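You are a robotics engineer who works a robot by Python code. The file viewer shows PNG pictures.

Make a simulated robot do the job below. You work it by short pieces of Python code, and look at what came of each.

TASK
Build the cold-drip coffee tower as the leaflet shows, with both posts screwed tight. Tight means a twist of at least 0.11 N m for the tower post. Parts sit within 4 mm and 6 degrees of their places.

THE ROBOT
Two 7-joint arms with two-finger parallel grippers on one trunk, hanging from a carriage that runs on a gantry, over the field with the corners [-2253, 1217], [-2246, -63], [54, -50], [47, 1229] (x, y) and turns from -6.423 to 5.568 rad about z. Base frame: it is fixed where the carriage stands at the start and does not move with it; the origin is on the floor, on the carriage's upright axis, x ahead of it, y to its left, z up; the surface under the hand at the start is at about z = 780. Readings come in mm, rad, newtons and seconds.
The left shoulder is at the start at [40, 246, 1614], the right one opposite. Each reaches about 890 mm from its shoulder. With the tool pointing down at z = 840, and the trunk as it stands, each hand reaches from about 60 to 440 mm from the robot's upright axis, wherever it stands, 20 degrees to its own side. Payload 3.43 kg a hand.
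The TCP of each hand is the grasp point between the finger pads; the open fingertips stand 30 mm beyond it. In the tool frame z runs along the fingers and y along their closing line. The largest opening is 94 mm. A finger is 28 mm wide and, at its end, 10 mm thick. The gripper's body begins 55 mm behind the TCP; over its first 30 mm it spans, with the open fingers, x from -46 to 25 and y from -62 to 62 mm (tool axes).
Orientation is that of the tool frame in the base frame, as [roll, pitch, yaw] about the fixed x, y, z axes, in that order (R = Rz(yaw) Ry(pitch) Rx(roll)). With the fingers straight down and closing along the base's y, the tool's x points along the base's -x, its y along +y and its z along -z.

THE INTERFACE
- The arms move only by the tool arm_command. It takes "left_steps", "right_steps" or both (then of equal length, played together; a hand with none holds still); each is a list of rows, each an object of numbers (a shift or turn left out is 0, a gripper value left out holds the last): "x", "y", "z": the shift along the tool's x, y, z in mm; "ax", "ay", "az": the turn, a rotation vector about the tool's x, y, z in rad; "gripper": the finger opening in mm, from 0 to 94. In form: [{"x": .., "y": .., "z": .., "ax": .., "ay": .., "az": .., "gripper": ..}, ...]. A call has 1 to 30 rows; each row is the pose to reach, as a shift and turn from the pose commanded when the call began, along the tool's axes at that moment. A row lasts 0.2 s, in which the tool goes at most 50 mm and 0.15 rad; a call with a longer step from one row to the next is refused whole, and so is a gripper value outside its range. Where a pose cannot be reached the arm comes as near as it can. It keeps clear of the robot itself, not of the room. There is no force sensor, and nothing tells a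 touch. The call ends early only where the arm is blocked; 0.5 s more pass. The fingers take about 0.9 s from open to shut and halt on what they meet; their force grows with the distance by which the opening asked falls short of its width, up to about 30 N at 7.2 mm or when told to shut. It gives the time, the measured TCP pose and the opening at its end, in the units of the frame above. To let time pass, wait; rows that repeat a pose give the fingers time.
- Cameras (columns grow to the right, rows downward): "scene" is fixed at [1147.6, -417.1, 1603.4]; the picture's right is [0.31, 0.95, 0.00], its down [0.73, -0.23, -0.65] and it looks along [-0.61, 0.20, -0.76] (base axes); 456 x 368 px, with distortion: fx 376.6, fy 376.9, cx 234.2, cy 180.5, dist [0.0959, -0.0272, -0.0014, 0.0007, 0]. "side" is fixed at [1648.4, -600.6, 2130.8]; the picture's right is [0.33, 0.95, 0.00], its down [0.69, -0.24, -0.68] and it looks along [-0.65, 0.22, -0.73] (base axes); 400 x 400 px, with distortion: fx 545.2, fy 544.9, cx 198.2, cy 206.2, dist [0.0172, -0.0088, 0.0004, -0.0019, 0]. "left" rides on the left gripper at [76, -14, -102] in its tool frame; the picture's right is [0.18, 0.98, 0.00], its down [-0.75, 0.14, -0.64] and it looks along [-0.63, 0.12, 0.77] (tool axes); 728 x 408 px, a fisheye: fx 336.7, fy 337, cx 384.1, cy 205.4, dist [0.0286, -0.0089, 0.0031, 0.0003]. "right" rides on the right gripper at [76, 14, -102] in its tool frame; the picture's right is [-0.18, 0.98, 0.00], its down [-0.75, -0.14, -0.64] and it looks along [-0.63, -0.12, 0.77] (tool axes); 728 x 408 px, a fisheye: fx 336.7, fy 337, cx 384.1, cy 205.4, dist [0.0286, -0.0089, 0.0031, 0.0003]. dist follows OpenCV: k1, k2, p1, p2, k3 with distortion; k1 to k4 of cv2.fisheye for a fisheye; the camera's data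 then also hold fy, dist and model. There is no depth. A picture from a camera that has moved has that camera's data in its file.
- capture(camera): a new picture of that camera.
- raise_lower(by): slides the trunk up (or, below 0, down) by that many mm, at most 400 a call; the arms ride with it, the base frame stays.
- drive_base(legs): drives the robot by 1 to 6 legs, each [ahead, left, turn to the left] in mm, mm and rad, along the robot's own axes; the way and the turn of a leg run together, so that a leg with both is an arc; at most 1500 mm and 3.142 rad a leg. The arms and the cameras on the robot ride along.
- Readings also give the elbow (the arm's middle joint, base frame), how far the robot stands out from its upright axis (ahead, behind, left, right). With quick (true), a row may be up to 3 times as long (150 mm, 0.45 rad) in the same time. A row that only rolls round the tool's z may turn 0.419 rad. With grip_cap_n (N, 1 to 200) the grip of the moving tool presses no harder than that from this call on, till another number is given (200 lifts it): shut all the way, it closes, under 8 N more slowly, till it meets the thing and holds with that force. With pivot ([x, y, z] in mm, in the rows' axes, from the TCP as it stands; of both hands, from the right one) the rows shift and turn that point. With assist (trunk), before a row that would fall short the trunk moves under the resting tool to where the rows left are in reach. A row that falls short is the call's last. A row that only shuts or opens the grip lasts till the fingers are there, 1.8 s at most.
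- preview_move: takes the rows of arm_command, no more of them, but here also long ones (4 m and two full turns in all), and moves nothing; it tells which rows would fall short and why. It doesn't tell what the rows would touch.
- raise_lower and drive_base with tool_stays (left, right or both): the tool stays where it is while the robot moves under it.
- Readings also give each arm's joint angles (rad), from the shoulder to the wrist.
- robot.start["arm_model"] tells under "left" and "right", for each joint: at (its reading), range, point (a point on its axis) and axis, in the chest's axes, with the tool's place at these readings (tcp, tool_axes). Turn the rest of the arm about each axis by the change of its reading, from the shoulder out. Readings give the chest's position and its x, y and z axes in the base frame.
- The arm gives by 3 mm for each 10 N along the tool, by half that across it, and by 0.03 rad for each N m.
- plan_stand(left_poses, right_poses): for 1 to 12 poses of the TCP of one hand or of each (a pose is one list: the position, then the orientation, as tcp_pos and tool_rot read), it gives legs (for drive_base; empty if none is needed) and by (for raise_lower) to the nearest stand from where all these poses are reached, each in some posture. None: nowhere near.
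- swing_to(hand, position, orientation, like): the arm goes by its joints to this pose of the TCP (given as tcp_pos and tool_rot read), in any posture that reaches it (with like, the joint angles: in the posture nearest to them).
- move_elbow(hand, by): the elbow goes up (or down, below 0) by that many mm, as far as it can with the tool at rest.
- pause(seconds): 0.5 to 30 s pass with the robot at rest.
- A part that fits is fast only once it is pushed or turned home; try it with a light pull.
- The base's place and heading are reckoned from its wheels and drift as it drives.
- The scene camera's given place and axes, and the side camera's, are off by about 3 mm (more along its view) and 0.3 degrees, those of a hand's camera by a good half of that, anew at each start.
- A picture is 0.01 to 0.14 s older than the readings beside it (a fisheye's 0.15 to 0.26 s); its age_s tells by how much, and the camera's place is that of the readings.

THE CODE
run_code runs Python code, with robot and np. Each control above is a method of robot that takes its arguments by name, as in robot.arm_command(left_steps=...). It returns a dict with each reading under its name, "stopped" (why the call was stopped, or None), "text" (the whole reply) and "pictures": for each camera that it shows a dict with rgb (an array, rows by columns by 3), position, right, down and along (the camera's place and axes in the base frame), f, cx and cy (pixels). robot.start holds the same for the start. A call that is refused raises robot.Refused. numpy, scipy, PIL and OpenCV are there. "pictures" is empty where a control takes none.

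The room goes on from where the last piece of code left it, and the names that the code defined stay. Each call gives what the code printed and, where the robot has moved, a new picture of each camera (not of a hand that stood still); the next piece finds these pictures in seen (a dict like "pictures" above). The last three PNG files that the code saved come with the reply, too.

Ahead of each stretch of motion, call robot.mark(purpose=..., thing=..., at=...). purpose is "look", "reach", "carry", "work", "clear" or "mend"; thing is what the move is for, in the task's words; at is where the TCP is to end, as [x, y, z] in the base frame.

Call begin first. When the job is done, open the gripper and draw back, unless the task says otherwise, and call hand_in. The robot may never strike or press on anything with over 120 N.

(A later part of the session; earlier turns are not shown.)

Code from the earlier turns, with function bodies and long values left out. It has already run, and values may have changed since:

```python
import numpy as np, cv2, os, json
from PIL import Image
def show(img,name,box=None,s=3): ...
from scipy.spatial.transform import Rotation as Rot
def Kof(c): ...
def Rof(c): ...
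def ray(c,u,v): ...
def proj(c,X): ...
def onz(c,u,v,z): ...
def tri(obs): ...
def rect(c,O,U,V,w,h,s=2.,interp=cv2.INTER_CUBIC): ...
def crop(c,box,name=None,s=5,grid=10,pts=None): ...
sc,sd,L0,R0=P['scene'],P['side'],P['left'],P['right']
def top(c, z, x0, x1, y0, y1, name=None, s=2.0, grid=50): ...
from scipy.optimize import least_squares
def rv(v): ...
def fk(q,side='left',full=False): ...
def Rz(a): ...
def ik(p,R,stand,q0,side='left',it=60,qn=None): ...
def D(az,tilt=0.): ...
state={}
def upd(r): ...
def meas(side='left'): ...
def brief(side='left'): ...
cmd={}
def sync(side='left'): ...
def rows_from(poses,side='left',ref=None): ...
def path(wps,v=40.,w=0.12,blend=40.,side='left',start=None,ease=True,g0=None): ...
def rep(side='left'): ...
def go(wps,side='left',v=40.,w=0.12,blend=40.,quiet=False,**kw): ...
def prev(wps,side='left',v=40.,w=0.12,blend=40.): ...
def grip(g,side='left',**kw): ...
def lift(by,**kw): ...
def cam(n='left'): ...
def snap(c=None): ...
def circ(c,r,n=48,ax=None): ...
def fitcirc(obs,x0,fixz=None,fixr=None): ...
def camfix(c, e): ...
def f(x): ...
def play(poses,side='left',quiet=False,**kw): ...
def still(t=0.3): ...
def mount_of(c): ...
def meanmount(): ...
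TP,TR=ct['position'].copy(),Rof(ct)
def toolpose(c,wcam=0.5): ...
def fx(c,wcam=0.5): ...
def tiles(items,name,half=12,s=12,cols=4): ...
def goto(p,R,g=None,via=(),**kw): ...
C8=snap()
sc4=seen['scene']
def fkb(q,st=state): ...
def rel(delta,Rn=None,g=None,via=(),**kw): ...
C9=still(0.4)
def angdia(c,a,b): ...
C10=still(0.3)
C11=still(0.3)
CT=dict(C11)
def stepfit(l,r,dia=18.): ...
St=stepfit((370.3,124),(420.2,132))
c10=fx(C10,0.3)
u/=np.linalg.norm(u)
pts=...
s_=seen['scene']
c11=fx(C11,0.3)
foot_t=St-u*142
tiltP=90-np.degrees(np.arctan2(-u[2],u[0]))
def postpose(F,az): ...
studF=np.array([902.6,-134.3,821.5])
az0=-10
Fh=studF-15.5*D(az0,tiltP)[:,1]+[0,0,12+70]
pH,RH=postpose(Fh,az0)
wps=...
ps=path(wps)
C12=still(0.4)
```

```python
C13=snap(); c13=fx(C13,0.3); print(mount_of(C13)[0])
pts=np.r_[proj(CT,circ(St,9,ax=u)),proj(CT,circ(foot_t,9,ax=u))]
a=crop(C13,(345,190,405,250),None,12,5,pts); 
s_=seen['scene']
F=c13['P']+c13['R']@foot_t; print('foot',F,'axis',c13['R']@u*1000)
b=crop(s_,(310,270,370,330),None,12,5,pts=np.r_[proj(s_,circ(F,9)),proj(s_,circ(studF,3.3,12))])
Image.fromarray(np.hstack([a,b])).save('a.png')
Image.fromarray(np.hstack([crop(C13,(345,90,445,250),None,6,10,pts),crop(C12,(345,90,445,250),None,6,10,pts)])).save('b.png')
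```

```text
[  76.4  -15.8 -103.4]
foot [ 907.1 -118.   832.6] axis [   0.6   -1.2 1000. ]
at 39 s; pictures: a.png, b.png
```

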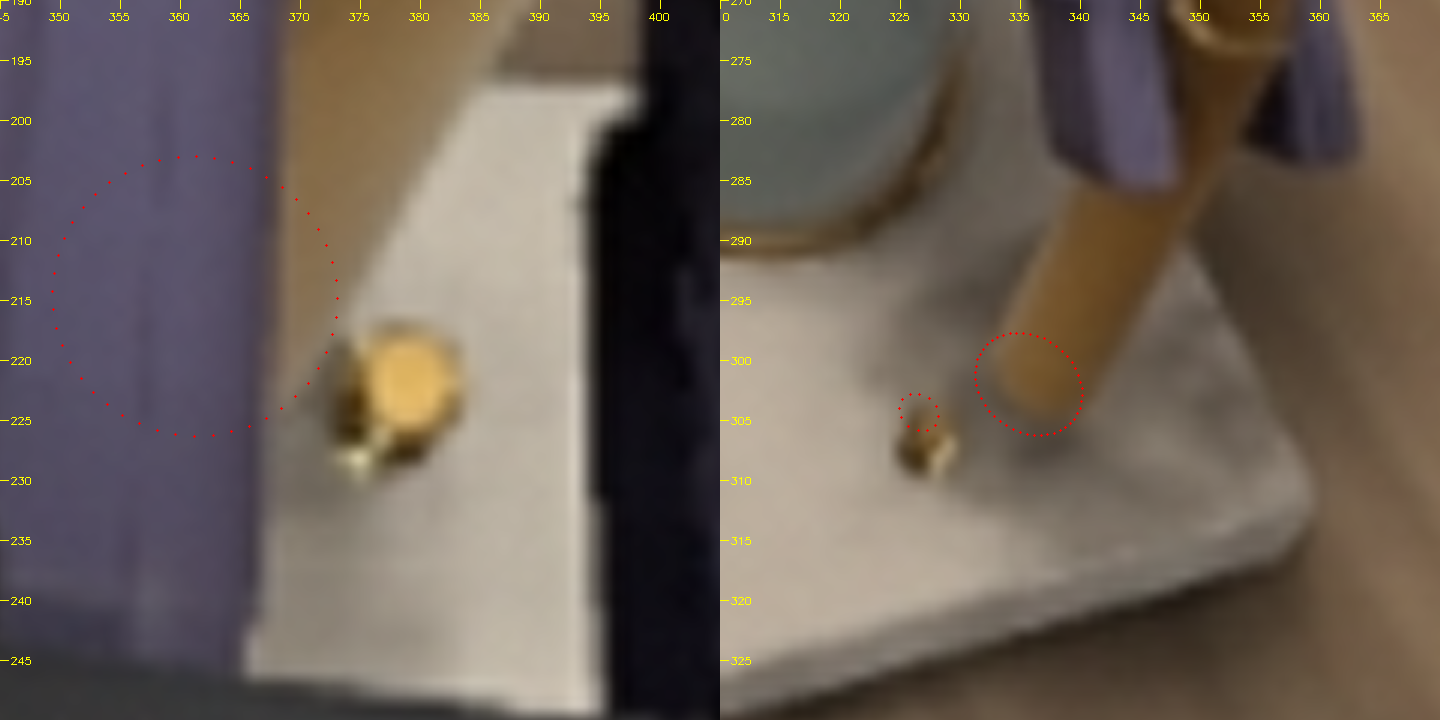

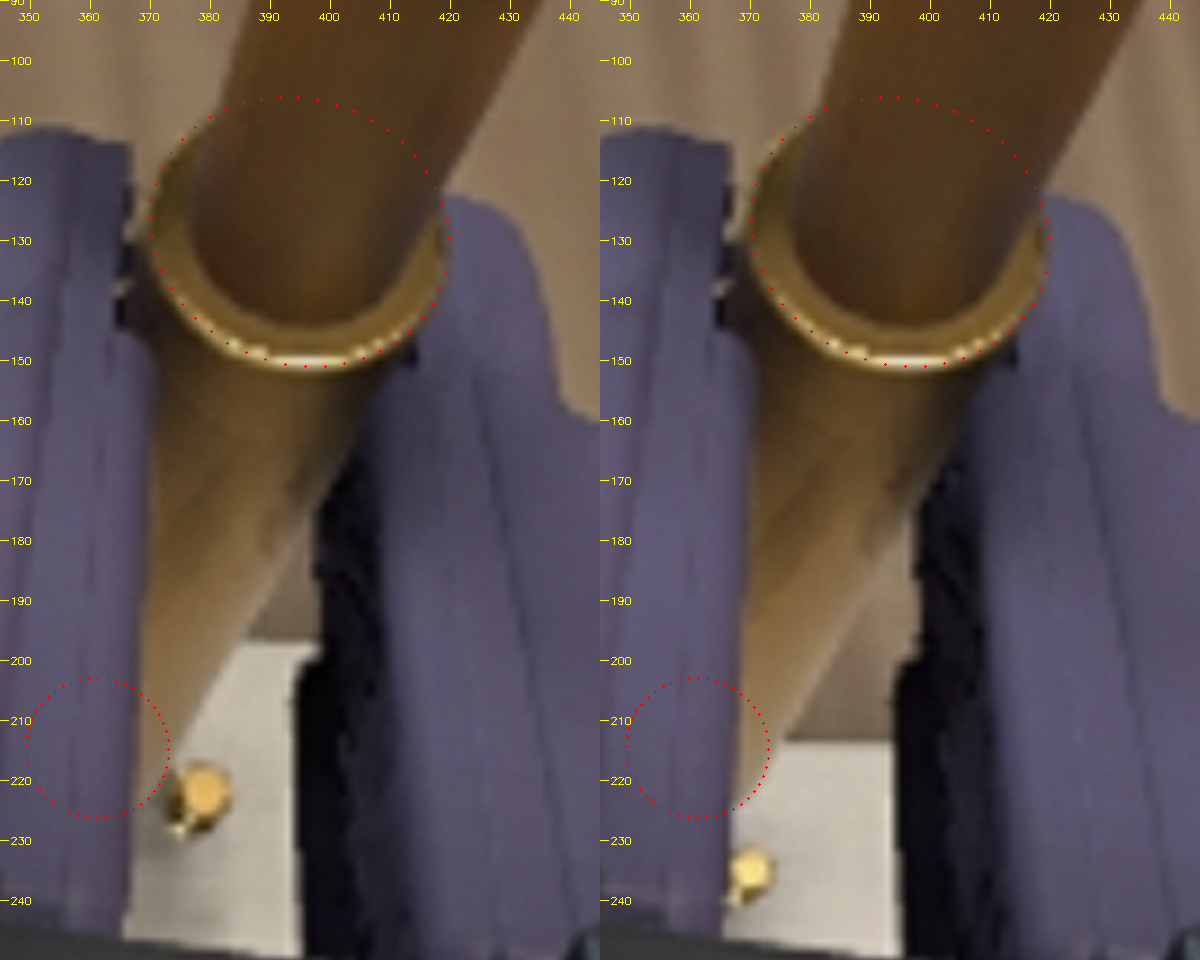

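```python
c12=fx(C12,0.3)
sF=onz(c13,379.1,221.7,821.5); print(sF,onz(c12,370.2,235,821.5),tri([(c13,379.1,221.7),(c12,370.2,235)]))
print('shift',sF-F,'stud dia',angdia(c13,(374.8,221.7),(383.4,221.7))*np.linalg.norm(sF-c13['position']))
# scene check: where does the scene see the foot, given the hand camera's line to it
print(onz(sc,327.8,305.3,821.5),[onz(sc,337,300.7,z) for z in (828,833,838)])
crop(s_,(315,200,400,320),'a.png',10,10,pts=proj(s_,np.array([F+[0,0,t]+[1,3,0] for t in (0,142,292,326)])))
```

```text
[ 903.4 -132.9  821.5] [ 903.  -133.2  821.5] (array([ 902.9, -132.8,  823.2]), [0.3, 0.3])
shift [ -3.8 -14.9 -11.1] stud dia 6.800478145985473
[ 905.2 -132.8  821.5] [array([ 904.1, -112.3,  828. ]), array([ 905.7, -114.2,  833. ]), array([ 907.2, -116.2,  838. ])]
at 39 s; pictures: a.png
```

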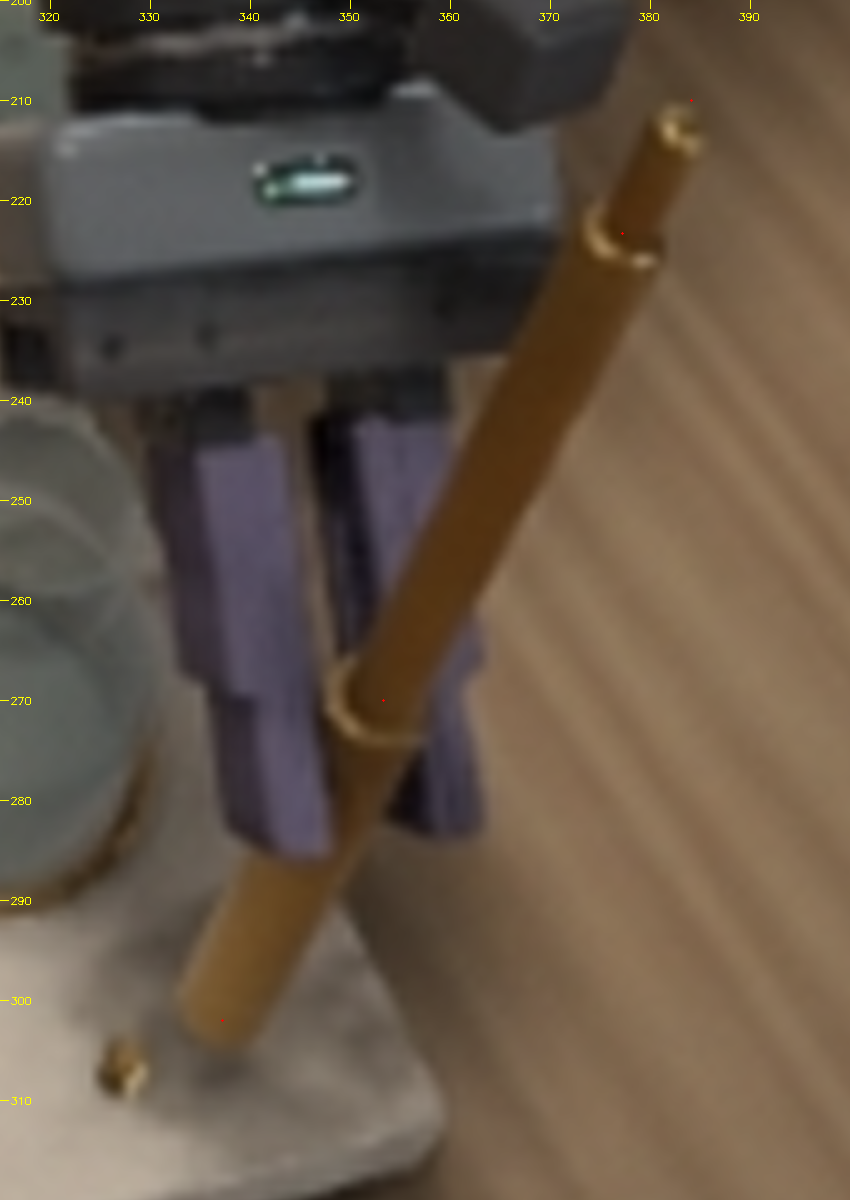

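```python
def offs():
    p,R=meas(); return p-cmd['left'][0]
def descend(step,n,thr=1.2,base=None):
    b=offs()[2] if base is None else base
    for i in range(n):
        p,R=cmd['left']; play([(p+[0,0,-step],R,None)],quiet=True)
        o=offs(); print('z',round(meas()[0][2],1),'off',o,'rot',Rot.from_matrix(meas()[1]@R.T).as_rotvec()*1000)
        if o[2]-b>thr: return True
    return False
rel([-3.0,-15.2,-6],via=[[-3.0,-15.2,-2]],v=8,blend=2)
print('foot',meas()[0]+meas()[1]@foot_t)
descend(3.5,5)
print('foot',meas()[0]+meas()[1]@foot_t)
C14=still(0.3); s_=cam('scene')
crop(s_,(310,260,370,325),'a.png',12,10)
```

```text
t 40.7 tcp [ 886.9 -131.1  953.3] meas-cmd [ 1.2 -0.3 -1.7] rot err mrad [1.7 0.8 3.7] grip 17.0 q [0.562, 1.339, -1.403, 1.342, -0.023, -0.745, -0.916] chest z 1424.0
foot [ 903.4 -134.3  825.8]
z 949.6 off [ 2.  -0.3 -1.9] rot [ 1.5 -0.2  3.7]
z 946.7 off [ 0.6 -0.9 -1.3] rot [1.7 0.8 3.7]
z 942.8 off [ 1.2 -0.6 -1.7] rot [1.7 0.8 3.7]
z 940.9 off [ 2.   1.3 -0.1] rot [ 1.7 -2.2  3.5]
foot [ 904.6 -132.6  813.5]
at 43 s; pictures: scene, left, side, a.png
```

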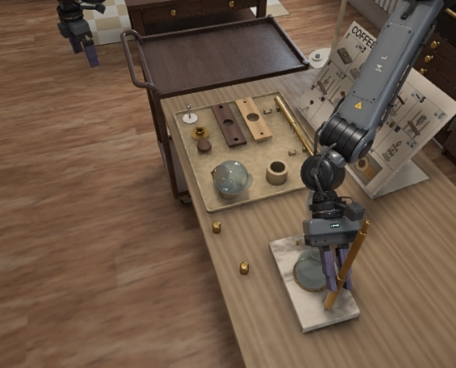

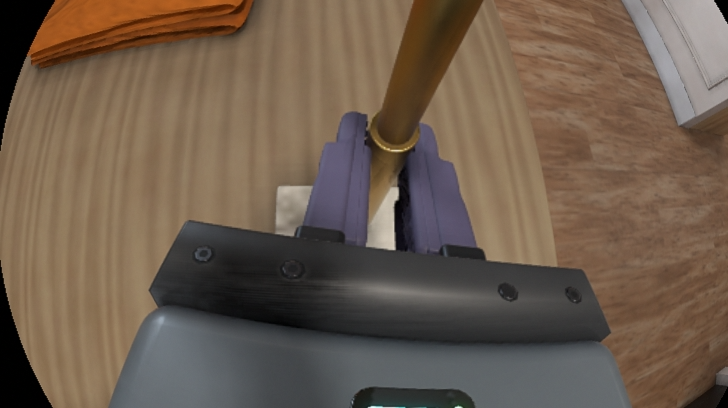

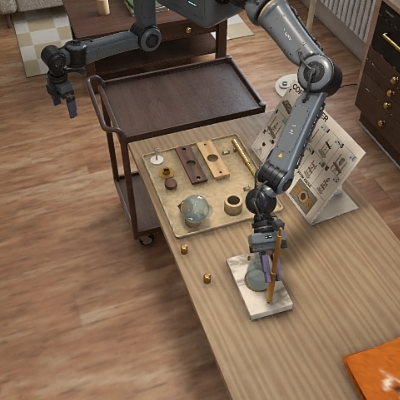

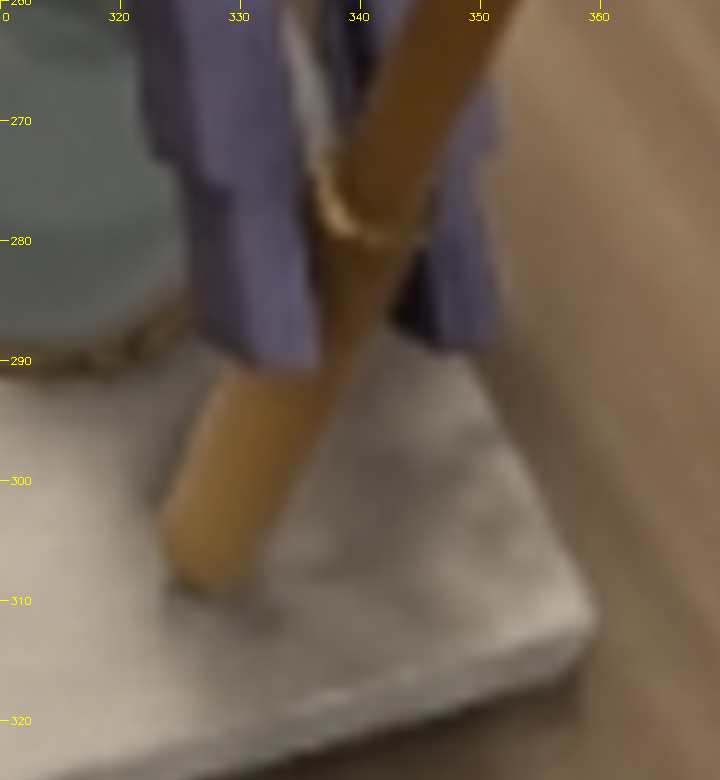

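```python
def avg(n,k=8):
    cs=[cam(n) for _ in range(k)]; c=dict(cs[0]); c['rgb']=np.mean([x['rgb'].astype(float) for x in cs],0).round().astype(np.uint8); return c
sA=avg('scene')
def enh(c,box,s=20,pts=None,grid=2):
    x0,y0,x1,y1=box; im=c['rgb'].astype(float); sub=im[y0:y1,x0:x1]; lo,hi=np.percentile(sub,0.5),np.percentile(sub,99.5)
    return crop(((im-lo)/(hi-lo)*255).clip(0,255).astype(np.uint8),box,None,s,grid,pts)
box=(316,292,342,318)
b0=onz(sc,327.8,305.3,821.5)
pts=np.r_[proj(sc,circ(b0,3.4,12)),proj(sc,circ(b0-[0,0,16],3.4,12))]
pts2=np.r_[proj(sc,circ(b0,9,24)),proj(sc,circ(b0-[0,0,10],9,24))]
Image.fromarray(np.hstack([enh(sc4,box,26,pts),enh(sA,box,26,pts2)])).save('a.png')
pts=np.r_[proj(CT,circ(St,9,ax=u)),proj(CT,circ(foot_t,9,ax=u))]
Image.fromarray(np.hstack([crop(C13,(345,90,445,250),None,6,10,pts),crop(C14,(345,90,445,250),None,6,10,pts)])).save('b.png')
```

```text
at 43 s; pictures: a.png, b.png
```

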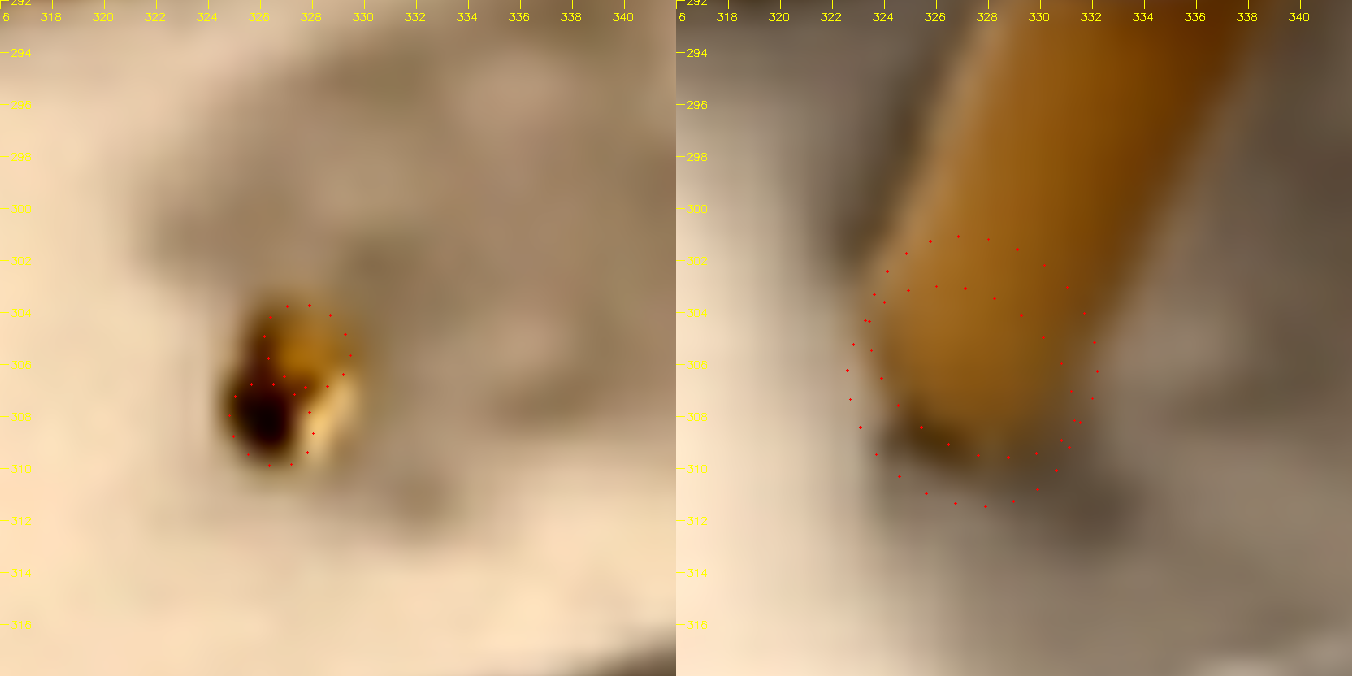

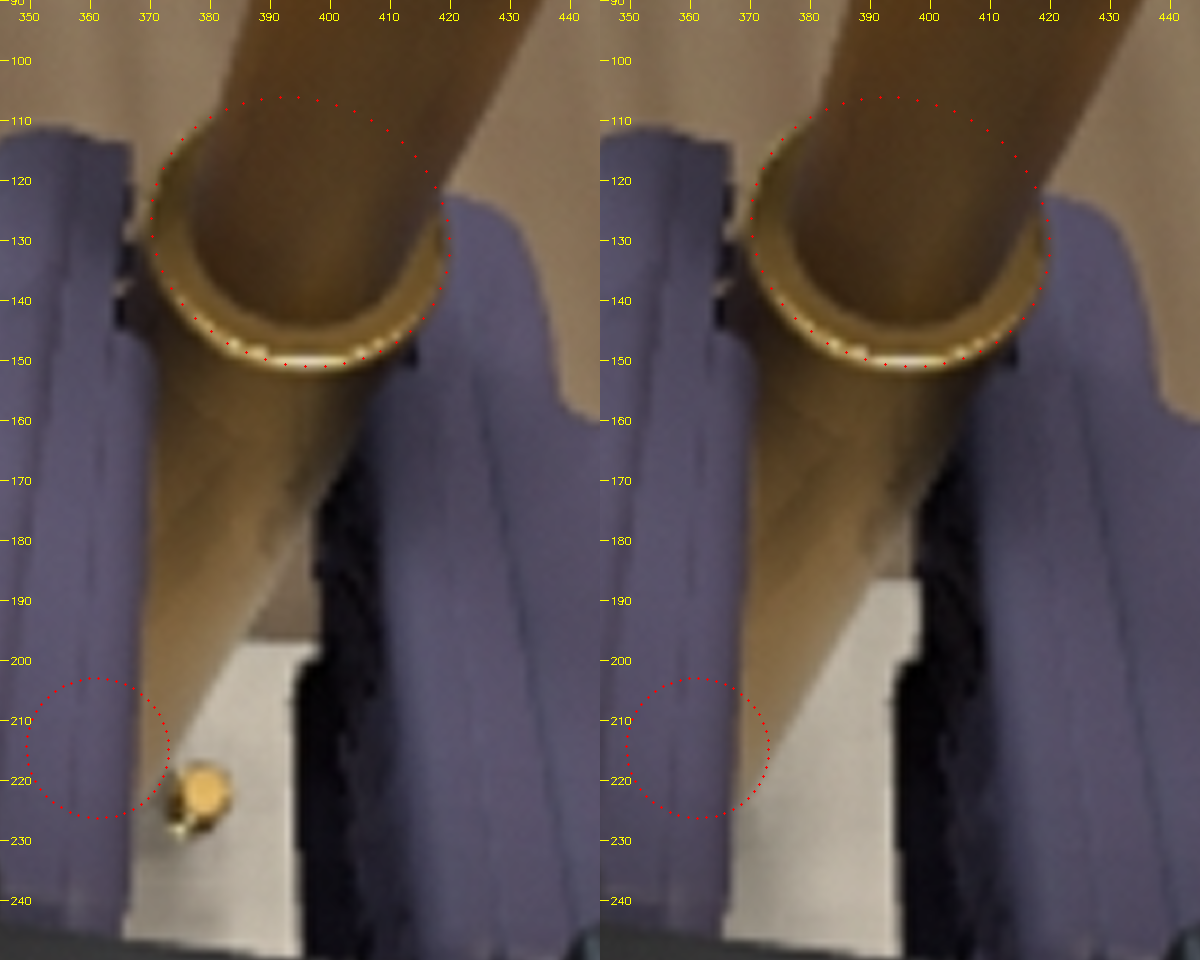

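```python
Image.fromarray(np.hstack([crop(C11,(275,0,345,150),None,7,10),crop(C9,(235,70,335,220),None,7,10)])).save('a.png')
Image.fromarray(np.vstack([crop(C11,(440,10,728,250),None,4,20)])).save('b.png')
Image.fromarray(np.vstack([crop(C9,(440,70,728,310),None,4,20)])).save('c.png')
c8=fx(C8,1)
for z in (798,802,806):
    a=onz(c8,394.3,73.5,z); b=onz(c8,309,61.5,z); print(z,a,b,np.linalg.norm(a-b),angdia(c8,(378,72),(410.7,76))*np.linalg.norm(a-c8['position']),angdia(c8,(292.2,62),(325.6,61))*np.linalg.norm(b-c8['position']))
```

```text
798 [330.3  -7.1 798. ] [329.8  39.7 798. ] 46.75365128543182 17.85424091928468 18.12701475904516
802 [335.4  -6.5 802. ] [334.9  38.6 802. ] 45.12800959500707 17.233442380747423 17.49673177354429
806 [340.5  -5.9 806. ] [340.1  37.6 806. ] 43.50236790458231 16.61264384221016 16.866448788043417
at 43 s; pictures: a.png, b.png, c.png
```

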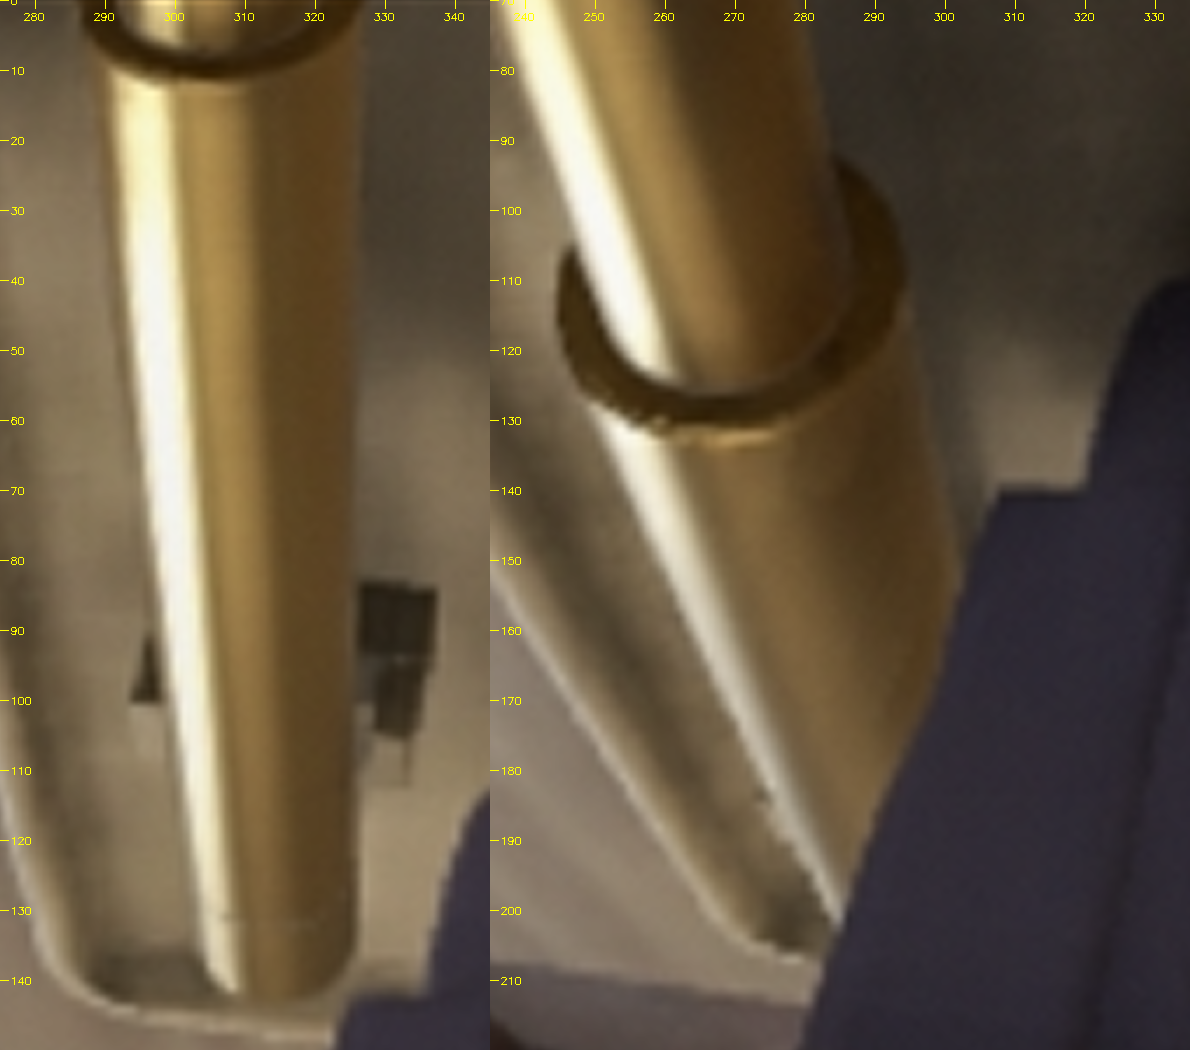

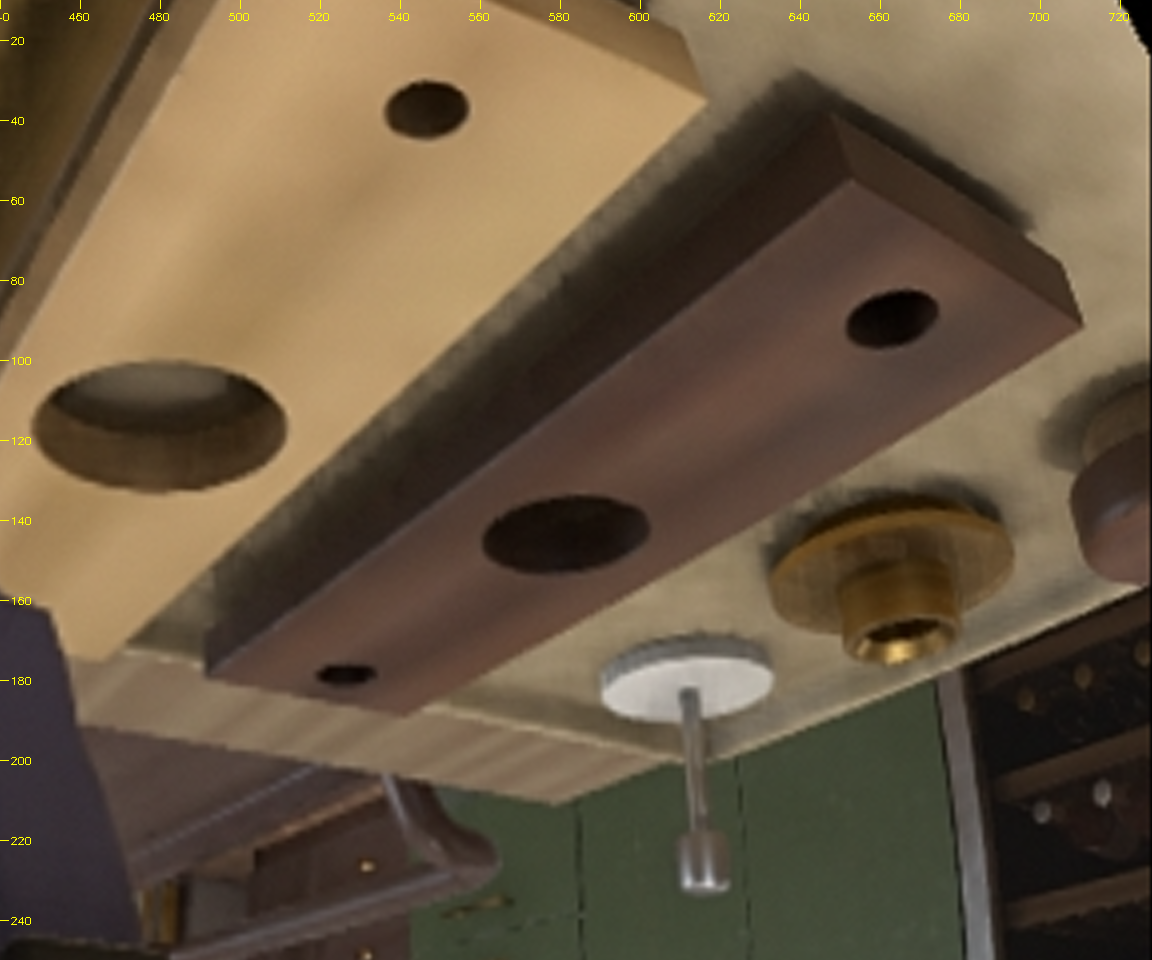

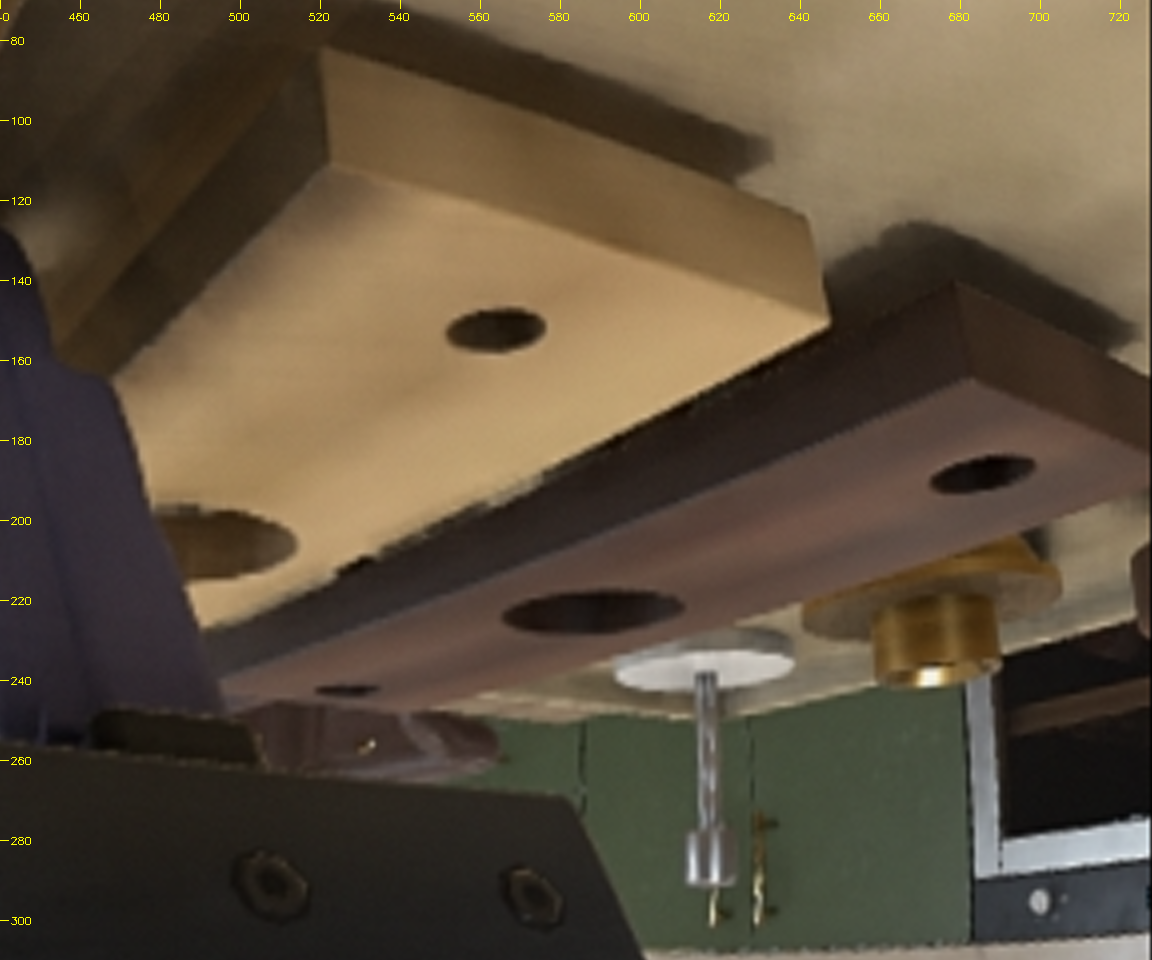

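```python
cams0={'8':fx(C8,0.3),'9':fx(C9,0.3),'11':fx(C11,0.3)}
feat={'Lh+':{'8':(512.3,91.7),'9':(564,152.5),'11':(546.7,37.3)},
'Lc2':{'8':(574,87.7),'9':(647.7,151.3),'11':(617,35)},
'Lc2b':{'8':(571,71.5),'9':(641.5,124),'11':(610.5,18)},
'Lc1':{'8':(476,58),'9':(523,110.5)},'Lc1b':{'8':(475,41.3),'9':(520,81.5)},
'Dh+':{'8':(623,127.3),'9':(685.7,188.5),'11':(663.2,89.5)},
'Dmid':{'8':(554.2,170),'9':(588.3,223),'11':(581.7,143.7)},
'Dh-':{'8':(508.3,197.3),'9':(526.8,242.5),'11':(526.7,178.7)},
'Dc1':{'8':(609,101.3),'9':(683,164.3),'11':(653,54.7)},'Dc1b':{'8':(606,85.5),'9':(679,140.3),'11':(648,38.5)},
'Dc2':{'8':(668.7,127),'11':(711,91)},
'Dc3':{'8':(523,204.8),'11':(540.5,188.5)},
'fstem':{'8':(590.7,198.3),'9':(616.5,238),'11':(612.2,182.3)},'ftop':{'8':(593,243.5),'9':(618,290.3),'11':(616.3,230.8)}}
stepA={'8':[(378,72),(410.7,76),(395.5,88),(384,83.5),(406,84.5)],'9':[(371,126),(420.5,131),(395,152.5),(378,143)]}
stepB={'8':[(292.2,62),(325.6,61),(308,75.5),(297,72),(320,71.5)],'9':[(244.6,114),(294.6,108),(268,131.5),(252,128),(286,125)],'11':[(305,11.5),(292,8),(319,8)]}
endA={'8':[(366,176.3),(358,170)],'9':[(361,227),(350.3,215)]}
endB={'11':[(314,143),(304.3,136),(326.2,133)]}
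silB={'11':[(326.6,30),(326.4,100),(291.3,40),(298,95)],'8':[(325.5,100)]}
def shiftcam(c,e):
    d=dict(c); dR=rv(e[3:]); d['position']=c['position']+e[:3]; d['right'],d['down'],d['along']=(dR@Rof(c).T).T
    d['P']=d['position']+dR@(c['P']-c['position']); d['R']=dR@c['R']; return d
keys=list(feat); X0=np.concatenate([tri([(cams0[k],*uv) for k,uv in feat[f].items()])[0] for f in keys])
def unpack(x):
    cs={k:shiftcam(c,x[6*i:6*i+6]) for i,(k,c) in enumerate(cams0.items())}
    return cs,x[18:18+3*len(keys)].reshape(-1,3),x[18+3*len(keys):]
def res(x):
    cs,X,(xa,ya,xb,yb,z,r,L,yaw,pit)=unpack(x); out=[]
    for i in range(3): out+=list(x[6*i:6*i+3]/0.7)+list(x[6*i+3:6*i+6]/0.002)
    for f,Xi in zip(keys,X):
        for k,uv in feat[f].items(): out+=list((proj(cs[k],Xi)-uv)/0.4)
    ax=np.array([1,yaw,pit]); ax/=np.linalg.norm(ax)
    for obs,c0 in ((stepA,np.array([xa,ya,z])),(stepB,np.array([xb,yb,z])),(endA,np.array([xa,ya,z])-ax*L),(endB,np.array([xb,yb,z])-ax*L)):
        for k,pts in obs.items():
            for uv in pts:
                o,d=ray(cs[k],*uv); t=(c0-o)@ax/(d@ax); out.append((np.linalg.norm(o+t*d-c0)-r)/(t/337*0.5))
    for k,pts in silB.items():
        for uv in pts:
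            o,d=ray(cs[k],*uv); n=np.cross(d,ax); n/=np.linalg.norm(n); out.append((abs((np.array([xb,yb,z])-o)@n)-r)/0.3)
    out+=[yaw/0.01,pit/0.004]
    zs=[X[keys.index(f)][2] for f in('Lh+','Lc2','Lc1','Dh+','Dmid','Dh-','Dc1','Dc2','Dc3')]
    out+=list((np.array(zs)-np.mean(zs))/0.3)
    return np.array(out)
s=least_squares(res,np.r_[np.zeros(18),X0,335,-7,335,38,802,8.8,140,0,0],x_scale=np.r_[[1,1,1,.003,.003,.003]*3,np.ones(len(X0)+7),.003,.003])
cs,X,pp_=unpack(s.x); cov=np.linalg.inv(s.jac.T@s.jac)
print('chi2',(s.fun**2).sum(),len(s.fun)-len(s.x))
print(np.round(pp_,3).tolist(),np.sqrt(np.diag(cov))[-9:].round(3).tolist())
for f,Xi in zip(keys,X): print(f,Xi)
for k in cs: print(k,cs[k]['P'],cs[k]['P']-cams0[k]['P'])
print('step rel tool',cs['9']['R'].T@(np.array([pp_[0],pp_[1],pp_[4]])-cs['9']['P']),St)
```

```text
chi2 63.5995946943612 70
[338.509, -8.107, 338.543, 36.122, 804.452, 8.647, 133.247, 0.001, -0.001] [1.647, 0.495, 1.615, 0.605, 1.327, 0.135, 2.255, 0.002, 0.003]
Lh+ [347.5 -70.1 805.1]
Lc2 [365.4 -98.2 805.3]
Lc2b [364.8 -98.7 793.5]
Lc1 [364.9 -41.9 804.8]
Lc1b [363.9 -42.5 792.9]
Dh+ [ 347.7 -152.6  805. ]
Dmid [ 267.9 -153.1  805. ]
Dh- [ 186.6 -154.   805. ]
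Dc1 [ 365.  -124.1  804.9]
Dc1b [ 365.  -125.1  793.6]
Dc2 [ 365.5 -180.3  805. ]
Dc3 [ 170.3 -181.2  805. ]
fstem [ 194.5 -260.8  792. ]
ftop [ 196.8 -258.9  844.3]
8 [358.4  -6.2 871.4] [ 0.9 -0.8  1.1]
9 [320.1  -7.8 819.1] [-0.4  0.2  0.4]
11 [320.6  -7.3 877.4] [-0.5  0.6 -1.6]
step rel tool [23.5  0.3  1.6] [21.6  0.5  5.4]
at 43 s; pictures: none, as the robot has not moved
```

```python
St=np.array([23.5,0.3,1.6]); rP=8.65; Lp=133.2
St=TP+(St-TP)*1.0
foot_t=St-u*Lp; print(foot_t,proj(CT,foot_t),proj(CT,St))
c14=fx(C14,0.3); c13=fx(C13,0.3)
pts=np.r_[proj(CT,circ(St,rP,ax=u)),proj(CT,circ(foot_t,rP,ax=u))]
a13=C13; A14=snap(avg('left',4))
Image.fromarray(np.vstack([np.hstack([crop(C13,(265,175,325,235),None,10,5),crop(C13,(345,175,405,235),None,10,5,pts)]),np.hstack([crop(A14,(265,175,325,235),None,10,5),crop(A14,(345,175,405,235),None,10,5,pts)])])).save('a.png')
g1=cv2.cvtColor(C13['rgb'],cv2.COLOR_RGB2GRAY); g2=cv2.cvtColor(A14['rgb'],cv2.COLOR_RGB2GRAY)
mask=np.zeros_like(g1); mask[10:250,560:700]=255; mask[10:80,45:275]=255; mask[80:390,630:715]=255
p1=cv2.goodFeaturesToTrack(g1,150,0.01,7,mask=mask)
p2,st1,_=cv2.calcOpticalFlowPyrLK(g1,g2,p1,None,winSize=(17,17),maxLevel=3)
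p1b,st2,_=cv2.calcOpticalFlowPyrLK(g2,g1,p2,None,winSize=(17,17),maxLevel=3)
ok=(st1[:,0]==1)&(np.linalg.norm(p1-p1b,axis=2)[:,0]<0.3); p1=p1[ok,0];p2=p2[ok,0]; print(len(p1))
print(c14['P']-c13['P'])
```

```text
[-85.3   0.3  78.4] [362.1 213.5] [396.1 128.1]
123
[ -3.4 -14.8 -19.3]
at 43 s; pictures: a.png
```

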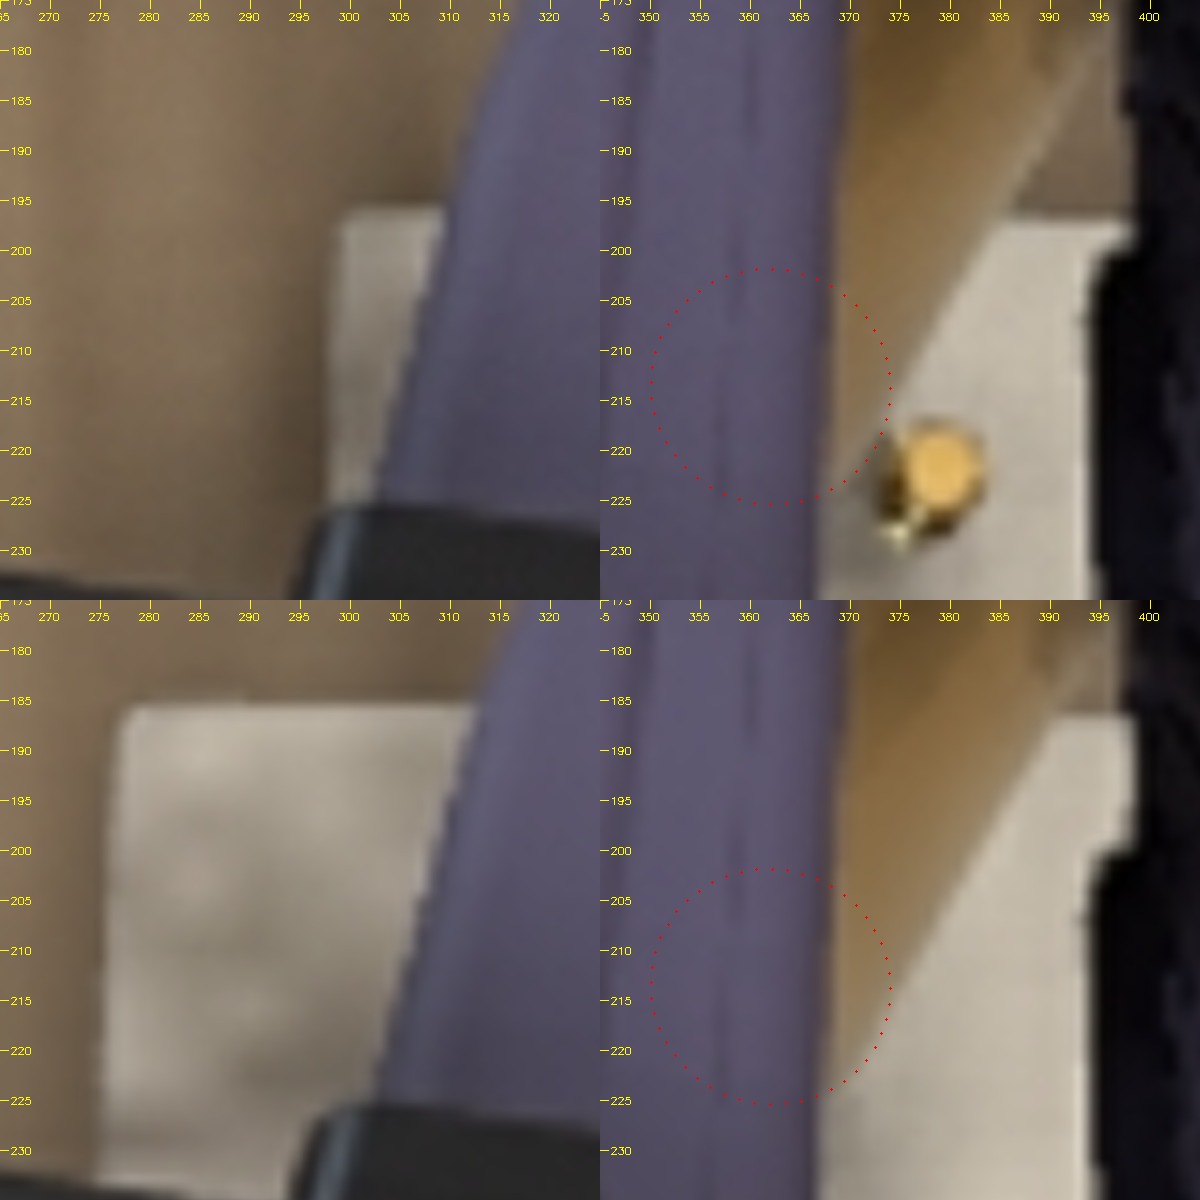

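```python
def relpose(ca,cb,Xs,uvs,sig,extra=None,sp=0.8):
    def f(e):
        c=shiftcam(cb,e); r=((proj(c,Xs)-uvs)/np.array(sig)[:,None]).ravel()
        return np.r_[r,e[:3]/sp,e[3:]/0.0025,extra(c) if extra else []]
    s=least_squares(f,np.zeros(6),loss='soft_l1',x_scale=[1,1,1,.003,.003,.003]); return shiftcam(cb,s.x),s
Xs=[];sig=[]
for a in p1:
    z=0 if a[0]>555 else 790
    Xs.append(onz(c13,*a,z)); sig.append(0.5 if z==0 else 0.8)
zt=807.5
Xs.append(onz(c13,299,195.7,zt)); sig.append(0.3); uv=np.r_[p2,[[277.3,185.3]]]
e1=onz(c13,393,196.9,zt); e0=Xs[-1]; e2=onz(c13,297.7,222,zt)
def extra(c):
    def dl(p,a,b): d=(b-a)/np.linalg.norm(b-a); return np.cross(d,p-a)[2]
    return [dl(onz(c,394,186.6,zt),e0,e1)/0.2,dl(onz(c,275.6,210,zt),e0,e2)/0.3]
cb,s=relpose(c13,c14,np.array(Xs),uv,sig,extra); print(s.x[:3],s.x[3:]*1000,np.median(np.abs(s.fun)),s.fun[-12:])
for zs in (822,824,826):
    sF=onz(c13,379.1,221.7,zs); print(zs,sF,proj(cb,sF),'foot ray at that level',onz(cb,361.5,214,zs),'stud-foot',sF-onz(cb,361.5,214,zs))
print('foot model',cb['P']+cb['R']@foot_t)
```

```text
[ 0.5 -0.8 -0.1] [0.5 4.1 0. ] 0.24668728986512178 [-2.4  0.   0.1 -1.1  0.6 -0.9 -0.2  0.2  1.6  0.   0.   0.1]
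822 [ 903.3 -132.8  822. ] [361.5 212.2] foot ray at that level [ 902.  -132.8  822. ] stud-foot [ 1.3 -0.1  0. ]
824 [ 902.9 -132.5  824. ] [361.4 212.2] foot ray at that level [ 901.5 -132.6  824. ] stud-foot [1.4 0.  0. ]
826 [ 902.5 -132.2  826. ] [361.2 212.1] foot ray at that level [ 901.1 -132.4  826. ] stud-foot [1.4 0.1 0. ]
foot model [ 901.5 -132.9  825.6]
at 43 s; pictures: none, as the robot has not moved
```

```python
robot.mark(purpose='carry',thing='tower post',at=[888.5,-131,935])
p,R=cmd['left']
play([(p+[0,0,3.5],R,None),(p+[1.7,0.2,3.5],R,None),(p+[1.7,0.2,3.5],R,None)])
descend(3,3,thr=1.3,base=-1.6)
print('foot',meas()[0]+meas()[1]@foot_t)
A15=snap(avg('left',3)); sA=avg('scene',4)
Image.fromarray(np.hstack([enh(sA,box,23,pts2),crop(A15,(345,175,405,235),None,598/60,5,pts)[:598]])).save('a.png')
```

```text
t 43.5 tcp [ 888.4 -130.9  943.2] meas-cmd [ 1.  -0.3 -1.3] rot err mrad [2.4 1.7 5.5] grip 17.0 q [0.553, 1.312, -1.408, 1.307, -0.005, -0.737, -0.92] chest z 1423.9
z 940.8 off [ 1.6  0.  -0.7] rot [2.4 1.7 5.5]
z 937.1 off [ 0.8 -0.2 -1.4] rot [2.4 1.7 5.5]
z 933.9 off [ 0.6 -0.2 -1.6] rot [-0.5 -0.8  4. ]
foot [ 902.7 -133.7  819. ]
at 45 s; pictures: scene, left, side, a.png
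```

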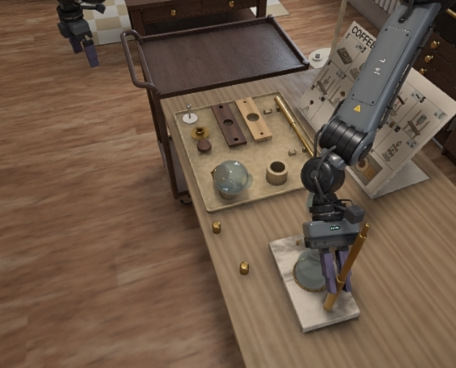

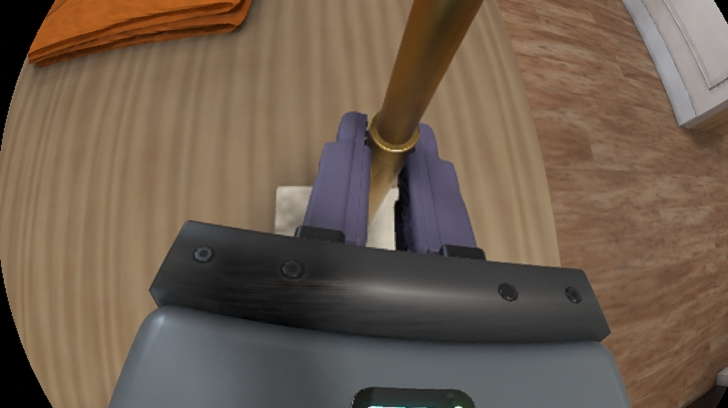

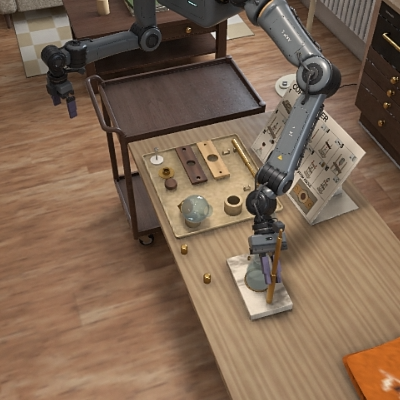

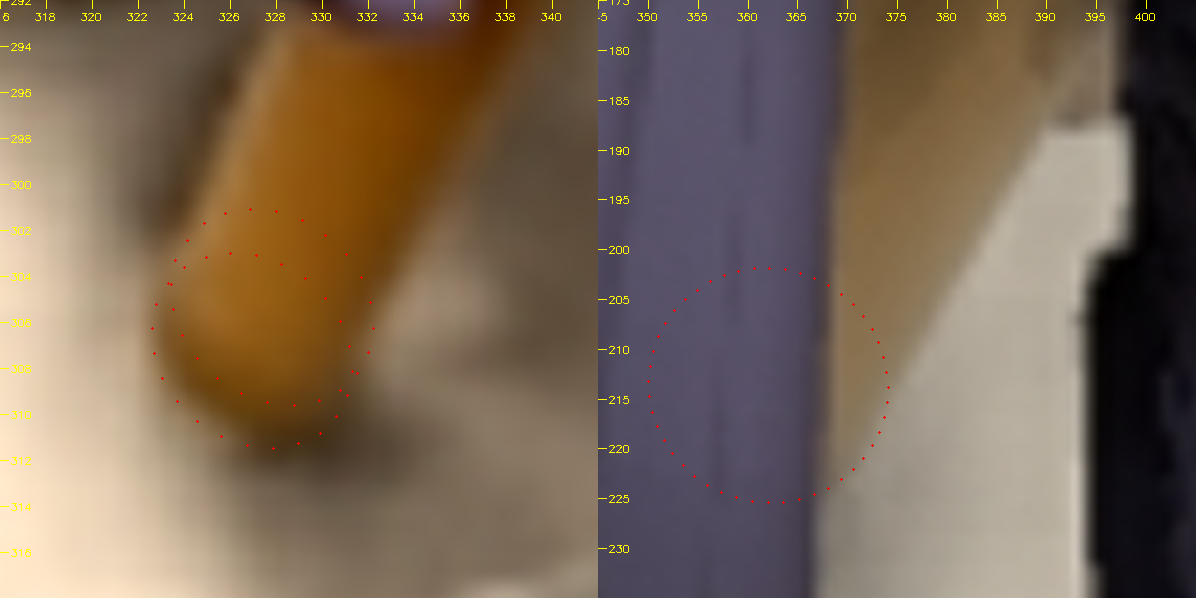

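```python
descend(2.5,5,thr=1.2,base=-1.5)
print('foot',meas()[0]+meas()[1]@foot_t)
A16=snap(avg('left',3)); sA=avg('scene',4)
Image.fromarray(np.hstack([enh(sA,box,23,pts2),crop(A16,(345,110,445,235),None,598/125,10,pts)[:598]])).save('a.png')
```

```text
z 933.6 off [ 0.3 -1.   0.6] rot [ 0.8 -1.   6.8]
foot [ 902.4 -134.3  818.7]
at 45 s; pictures: scene, side, a.png
```

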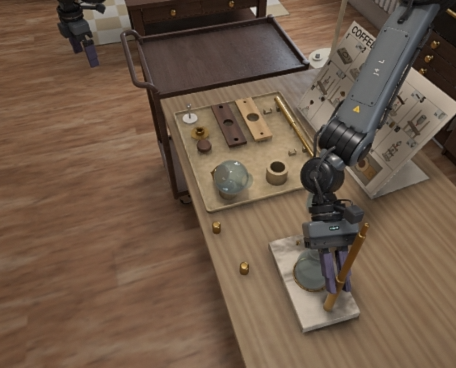

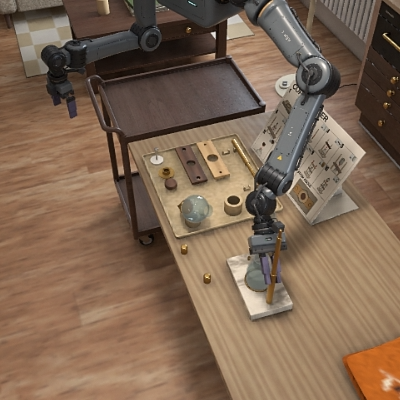

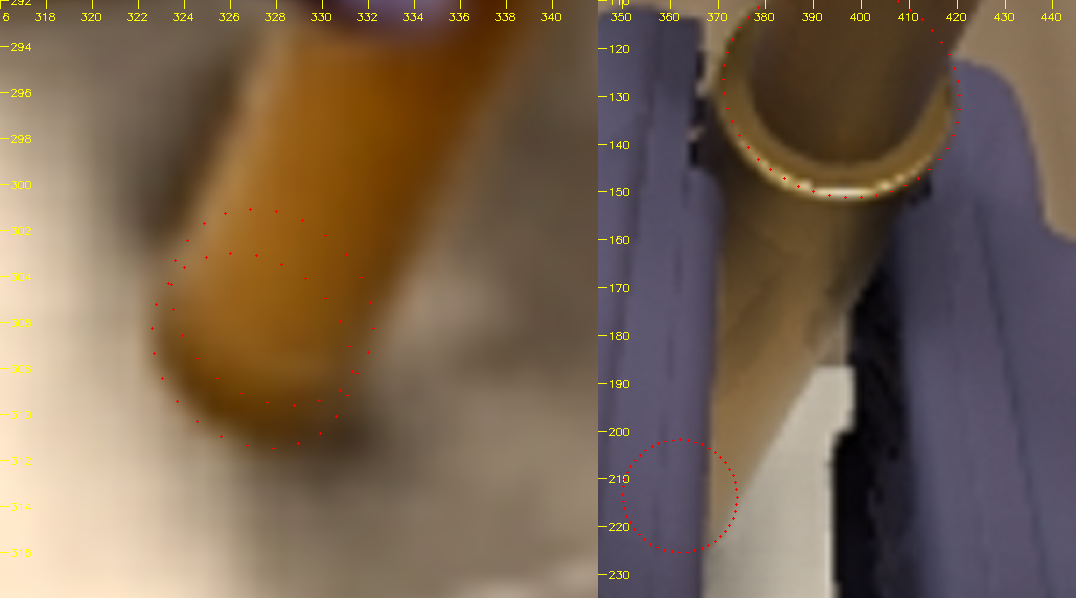

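```python
def swingposes(deg,dz,n,pt=None):
    p,R=cmd['left']; F=p+R@(foot_t if pt is None else pt); out=[]
    wt=np.ones(n); wt[0]=wt[-1]=0.45; f=np.cumsum(wt)/wt.sum()
    for a in f:
        Q=Rz(np.radians(deg)*a); out.append((F+Q@(p-F)+[0,0,dz*a],Q@R,None))
    return out
ps=swingposes(-75,-0.5,12)
print(robot.preview_move(left_steps=rows_from(ps))['text'])
```

```text
left hand would fall short: row 12 (row 12: the arm is stretched; short by 2.0 mm and 0.052 rad; the last pose is in reach with the trunk moved by -150.0 mm; with assist the robot looks for a place from which the rows are in reach)
at 45 s; pictures: scene, side
```

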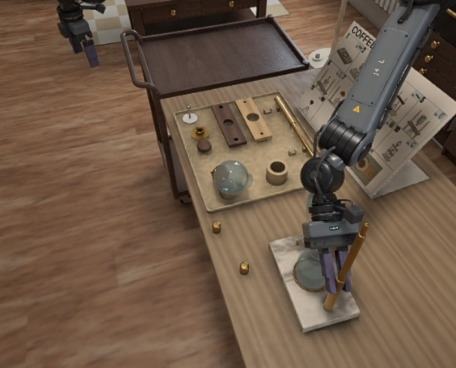

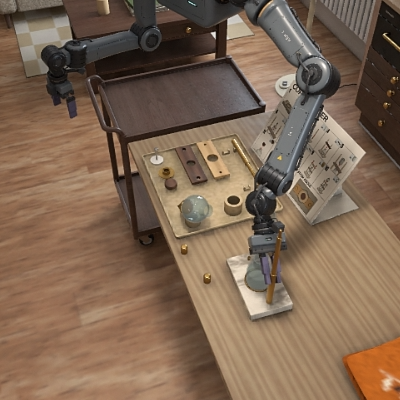

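```python
robot.mark(purpose='work',thing='tower post',at=[898,-121,933])
ps=swingposes(-60,-0.3,11)
play(ps); print('foot',meas()[0]+meas()[1]@foot_t)
p,R=cmd['left']
play([(p+[0,0,3],R,None),(p+[0,0,5],R,None)]); print('foot',meas()[0]+meas()[1]@foot_t)
A17=snap(avg('left',3)); sA=avg('scene',4)
Image.fromarray(np.hstack([enh(sA,box,23,pts2),crop(A17,(345,110,445,235),None,598/125,10,pts)[:598]])).save('a.png')
```

```text
t 48.0 tcp [ 897.  -119.6  933.5] meas-cmd [-0.2 -0.2  0.8] rot err mrad [-3.8 -1.  -0.8] grip 17.0 q [0.417, 1.162, -1.548, 0.602, 0.62, 0.543, -1.309] chest z 1424.0
foot [ 901.9 -134.1  818.6]
t 48.8 tcp [ 896.1 -117.9  933.3] meas-cmd [-1.1  1.5 -4.4] rot err mrad [ 2.5 -0.7  3.8] grip 17.0 q [0.422, 1.176, -1.56, 0.632, 0.611, 0.522, -1.314] chest z 1423.9
foot [ 901.  -131.7  818.3]
at 49 s; pictures: scene, left, side, a.png
```

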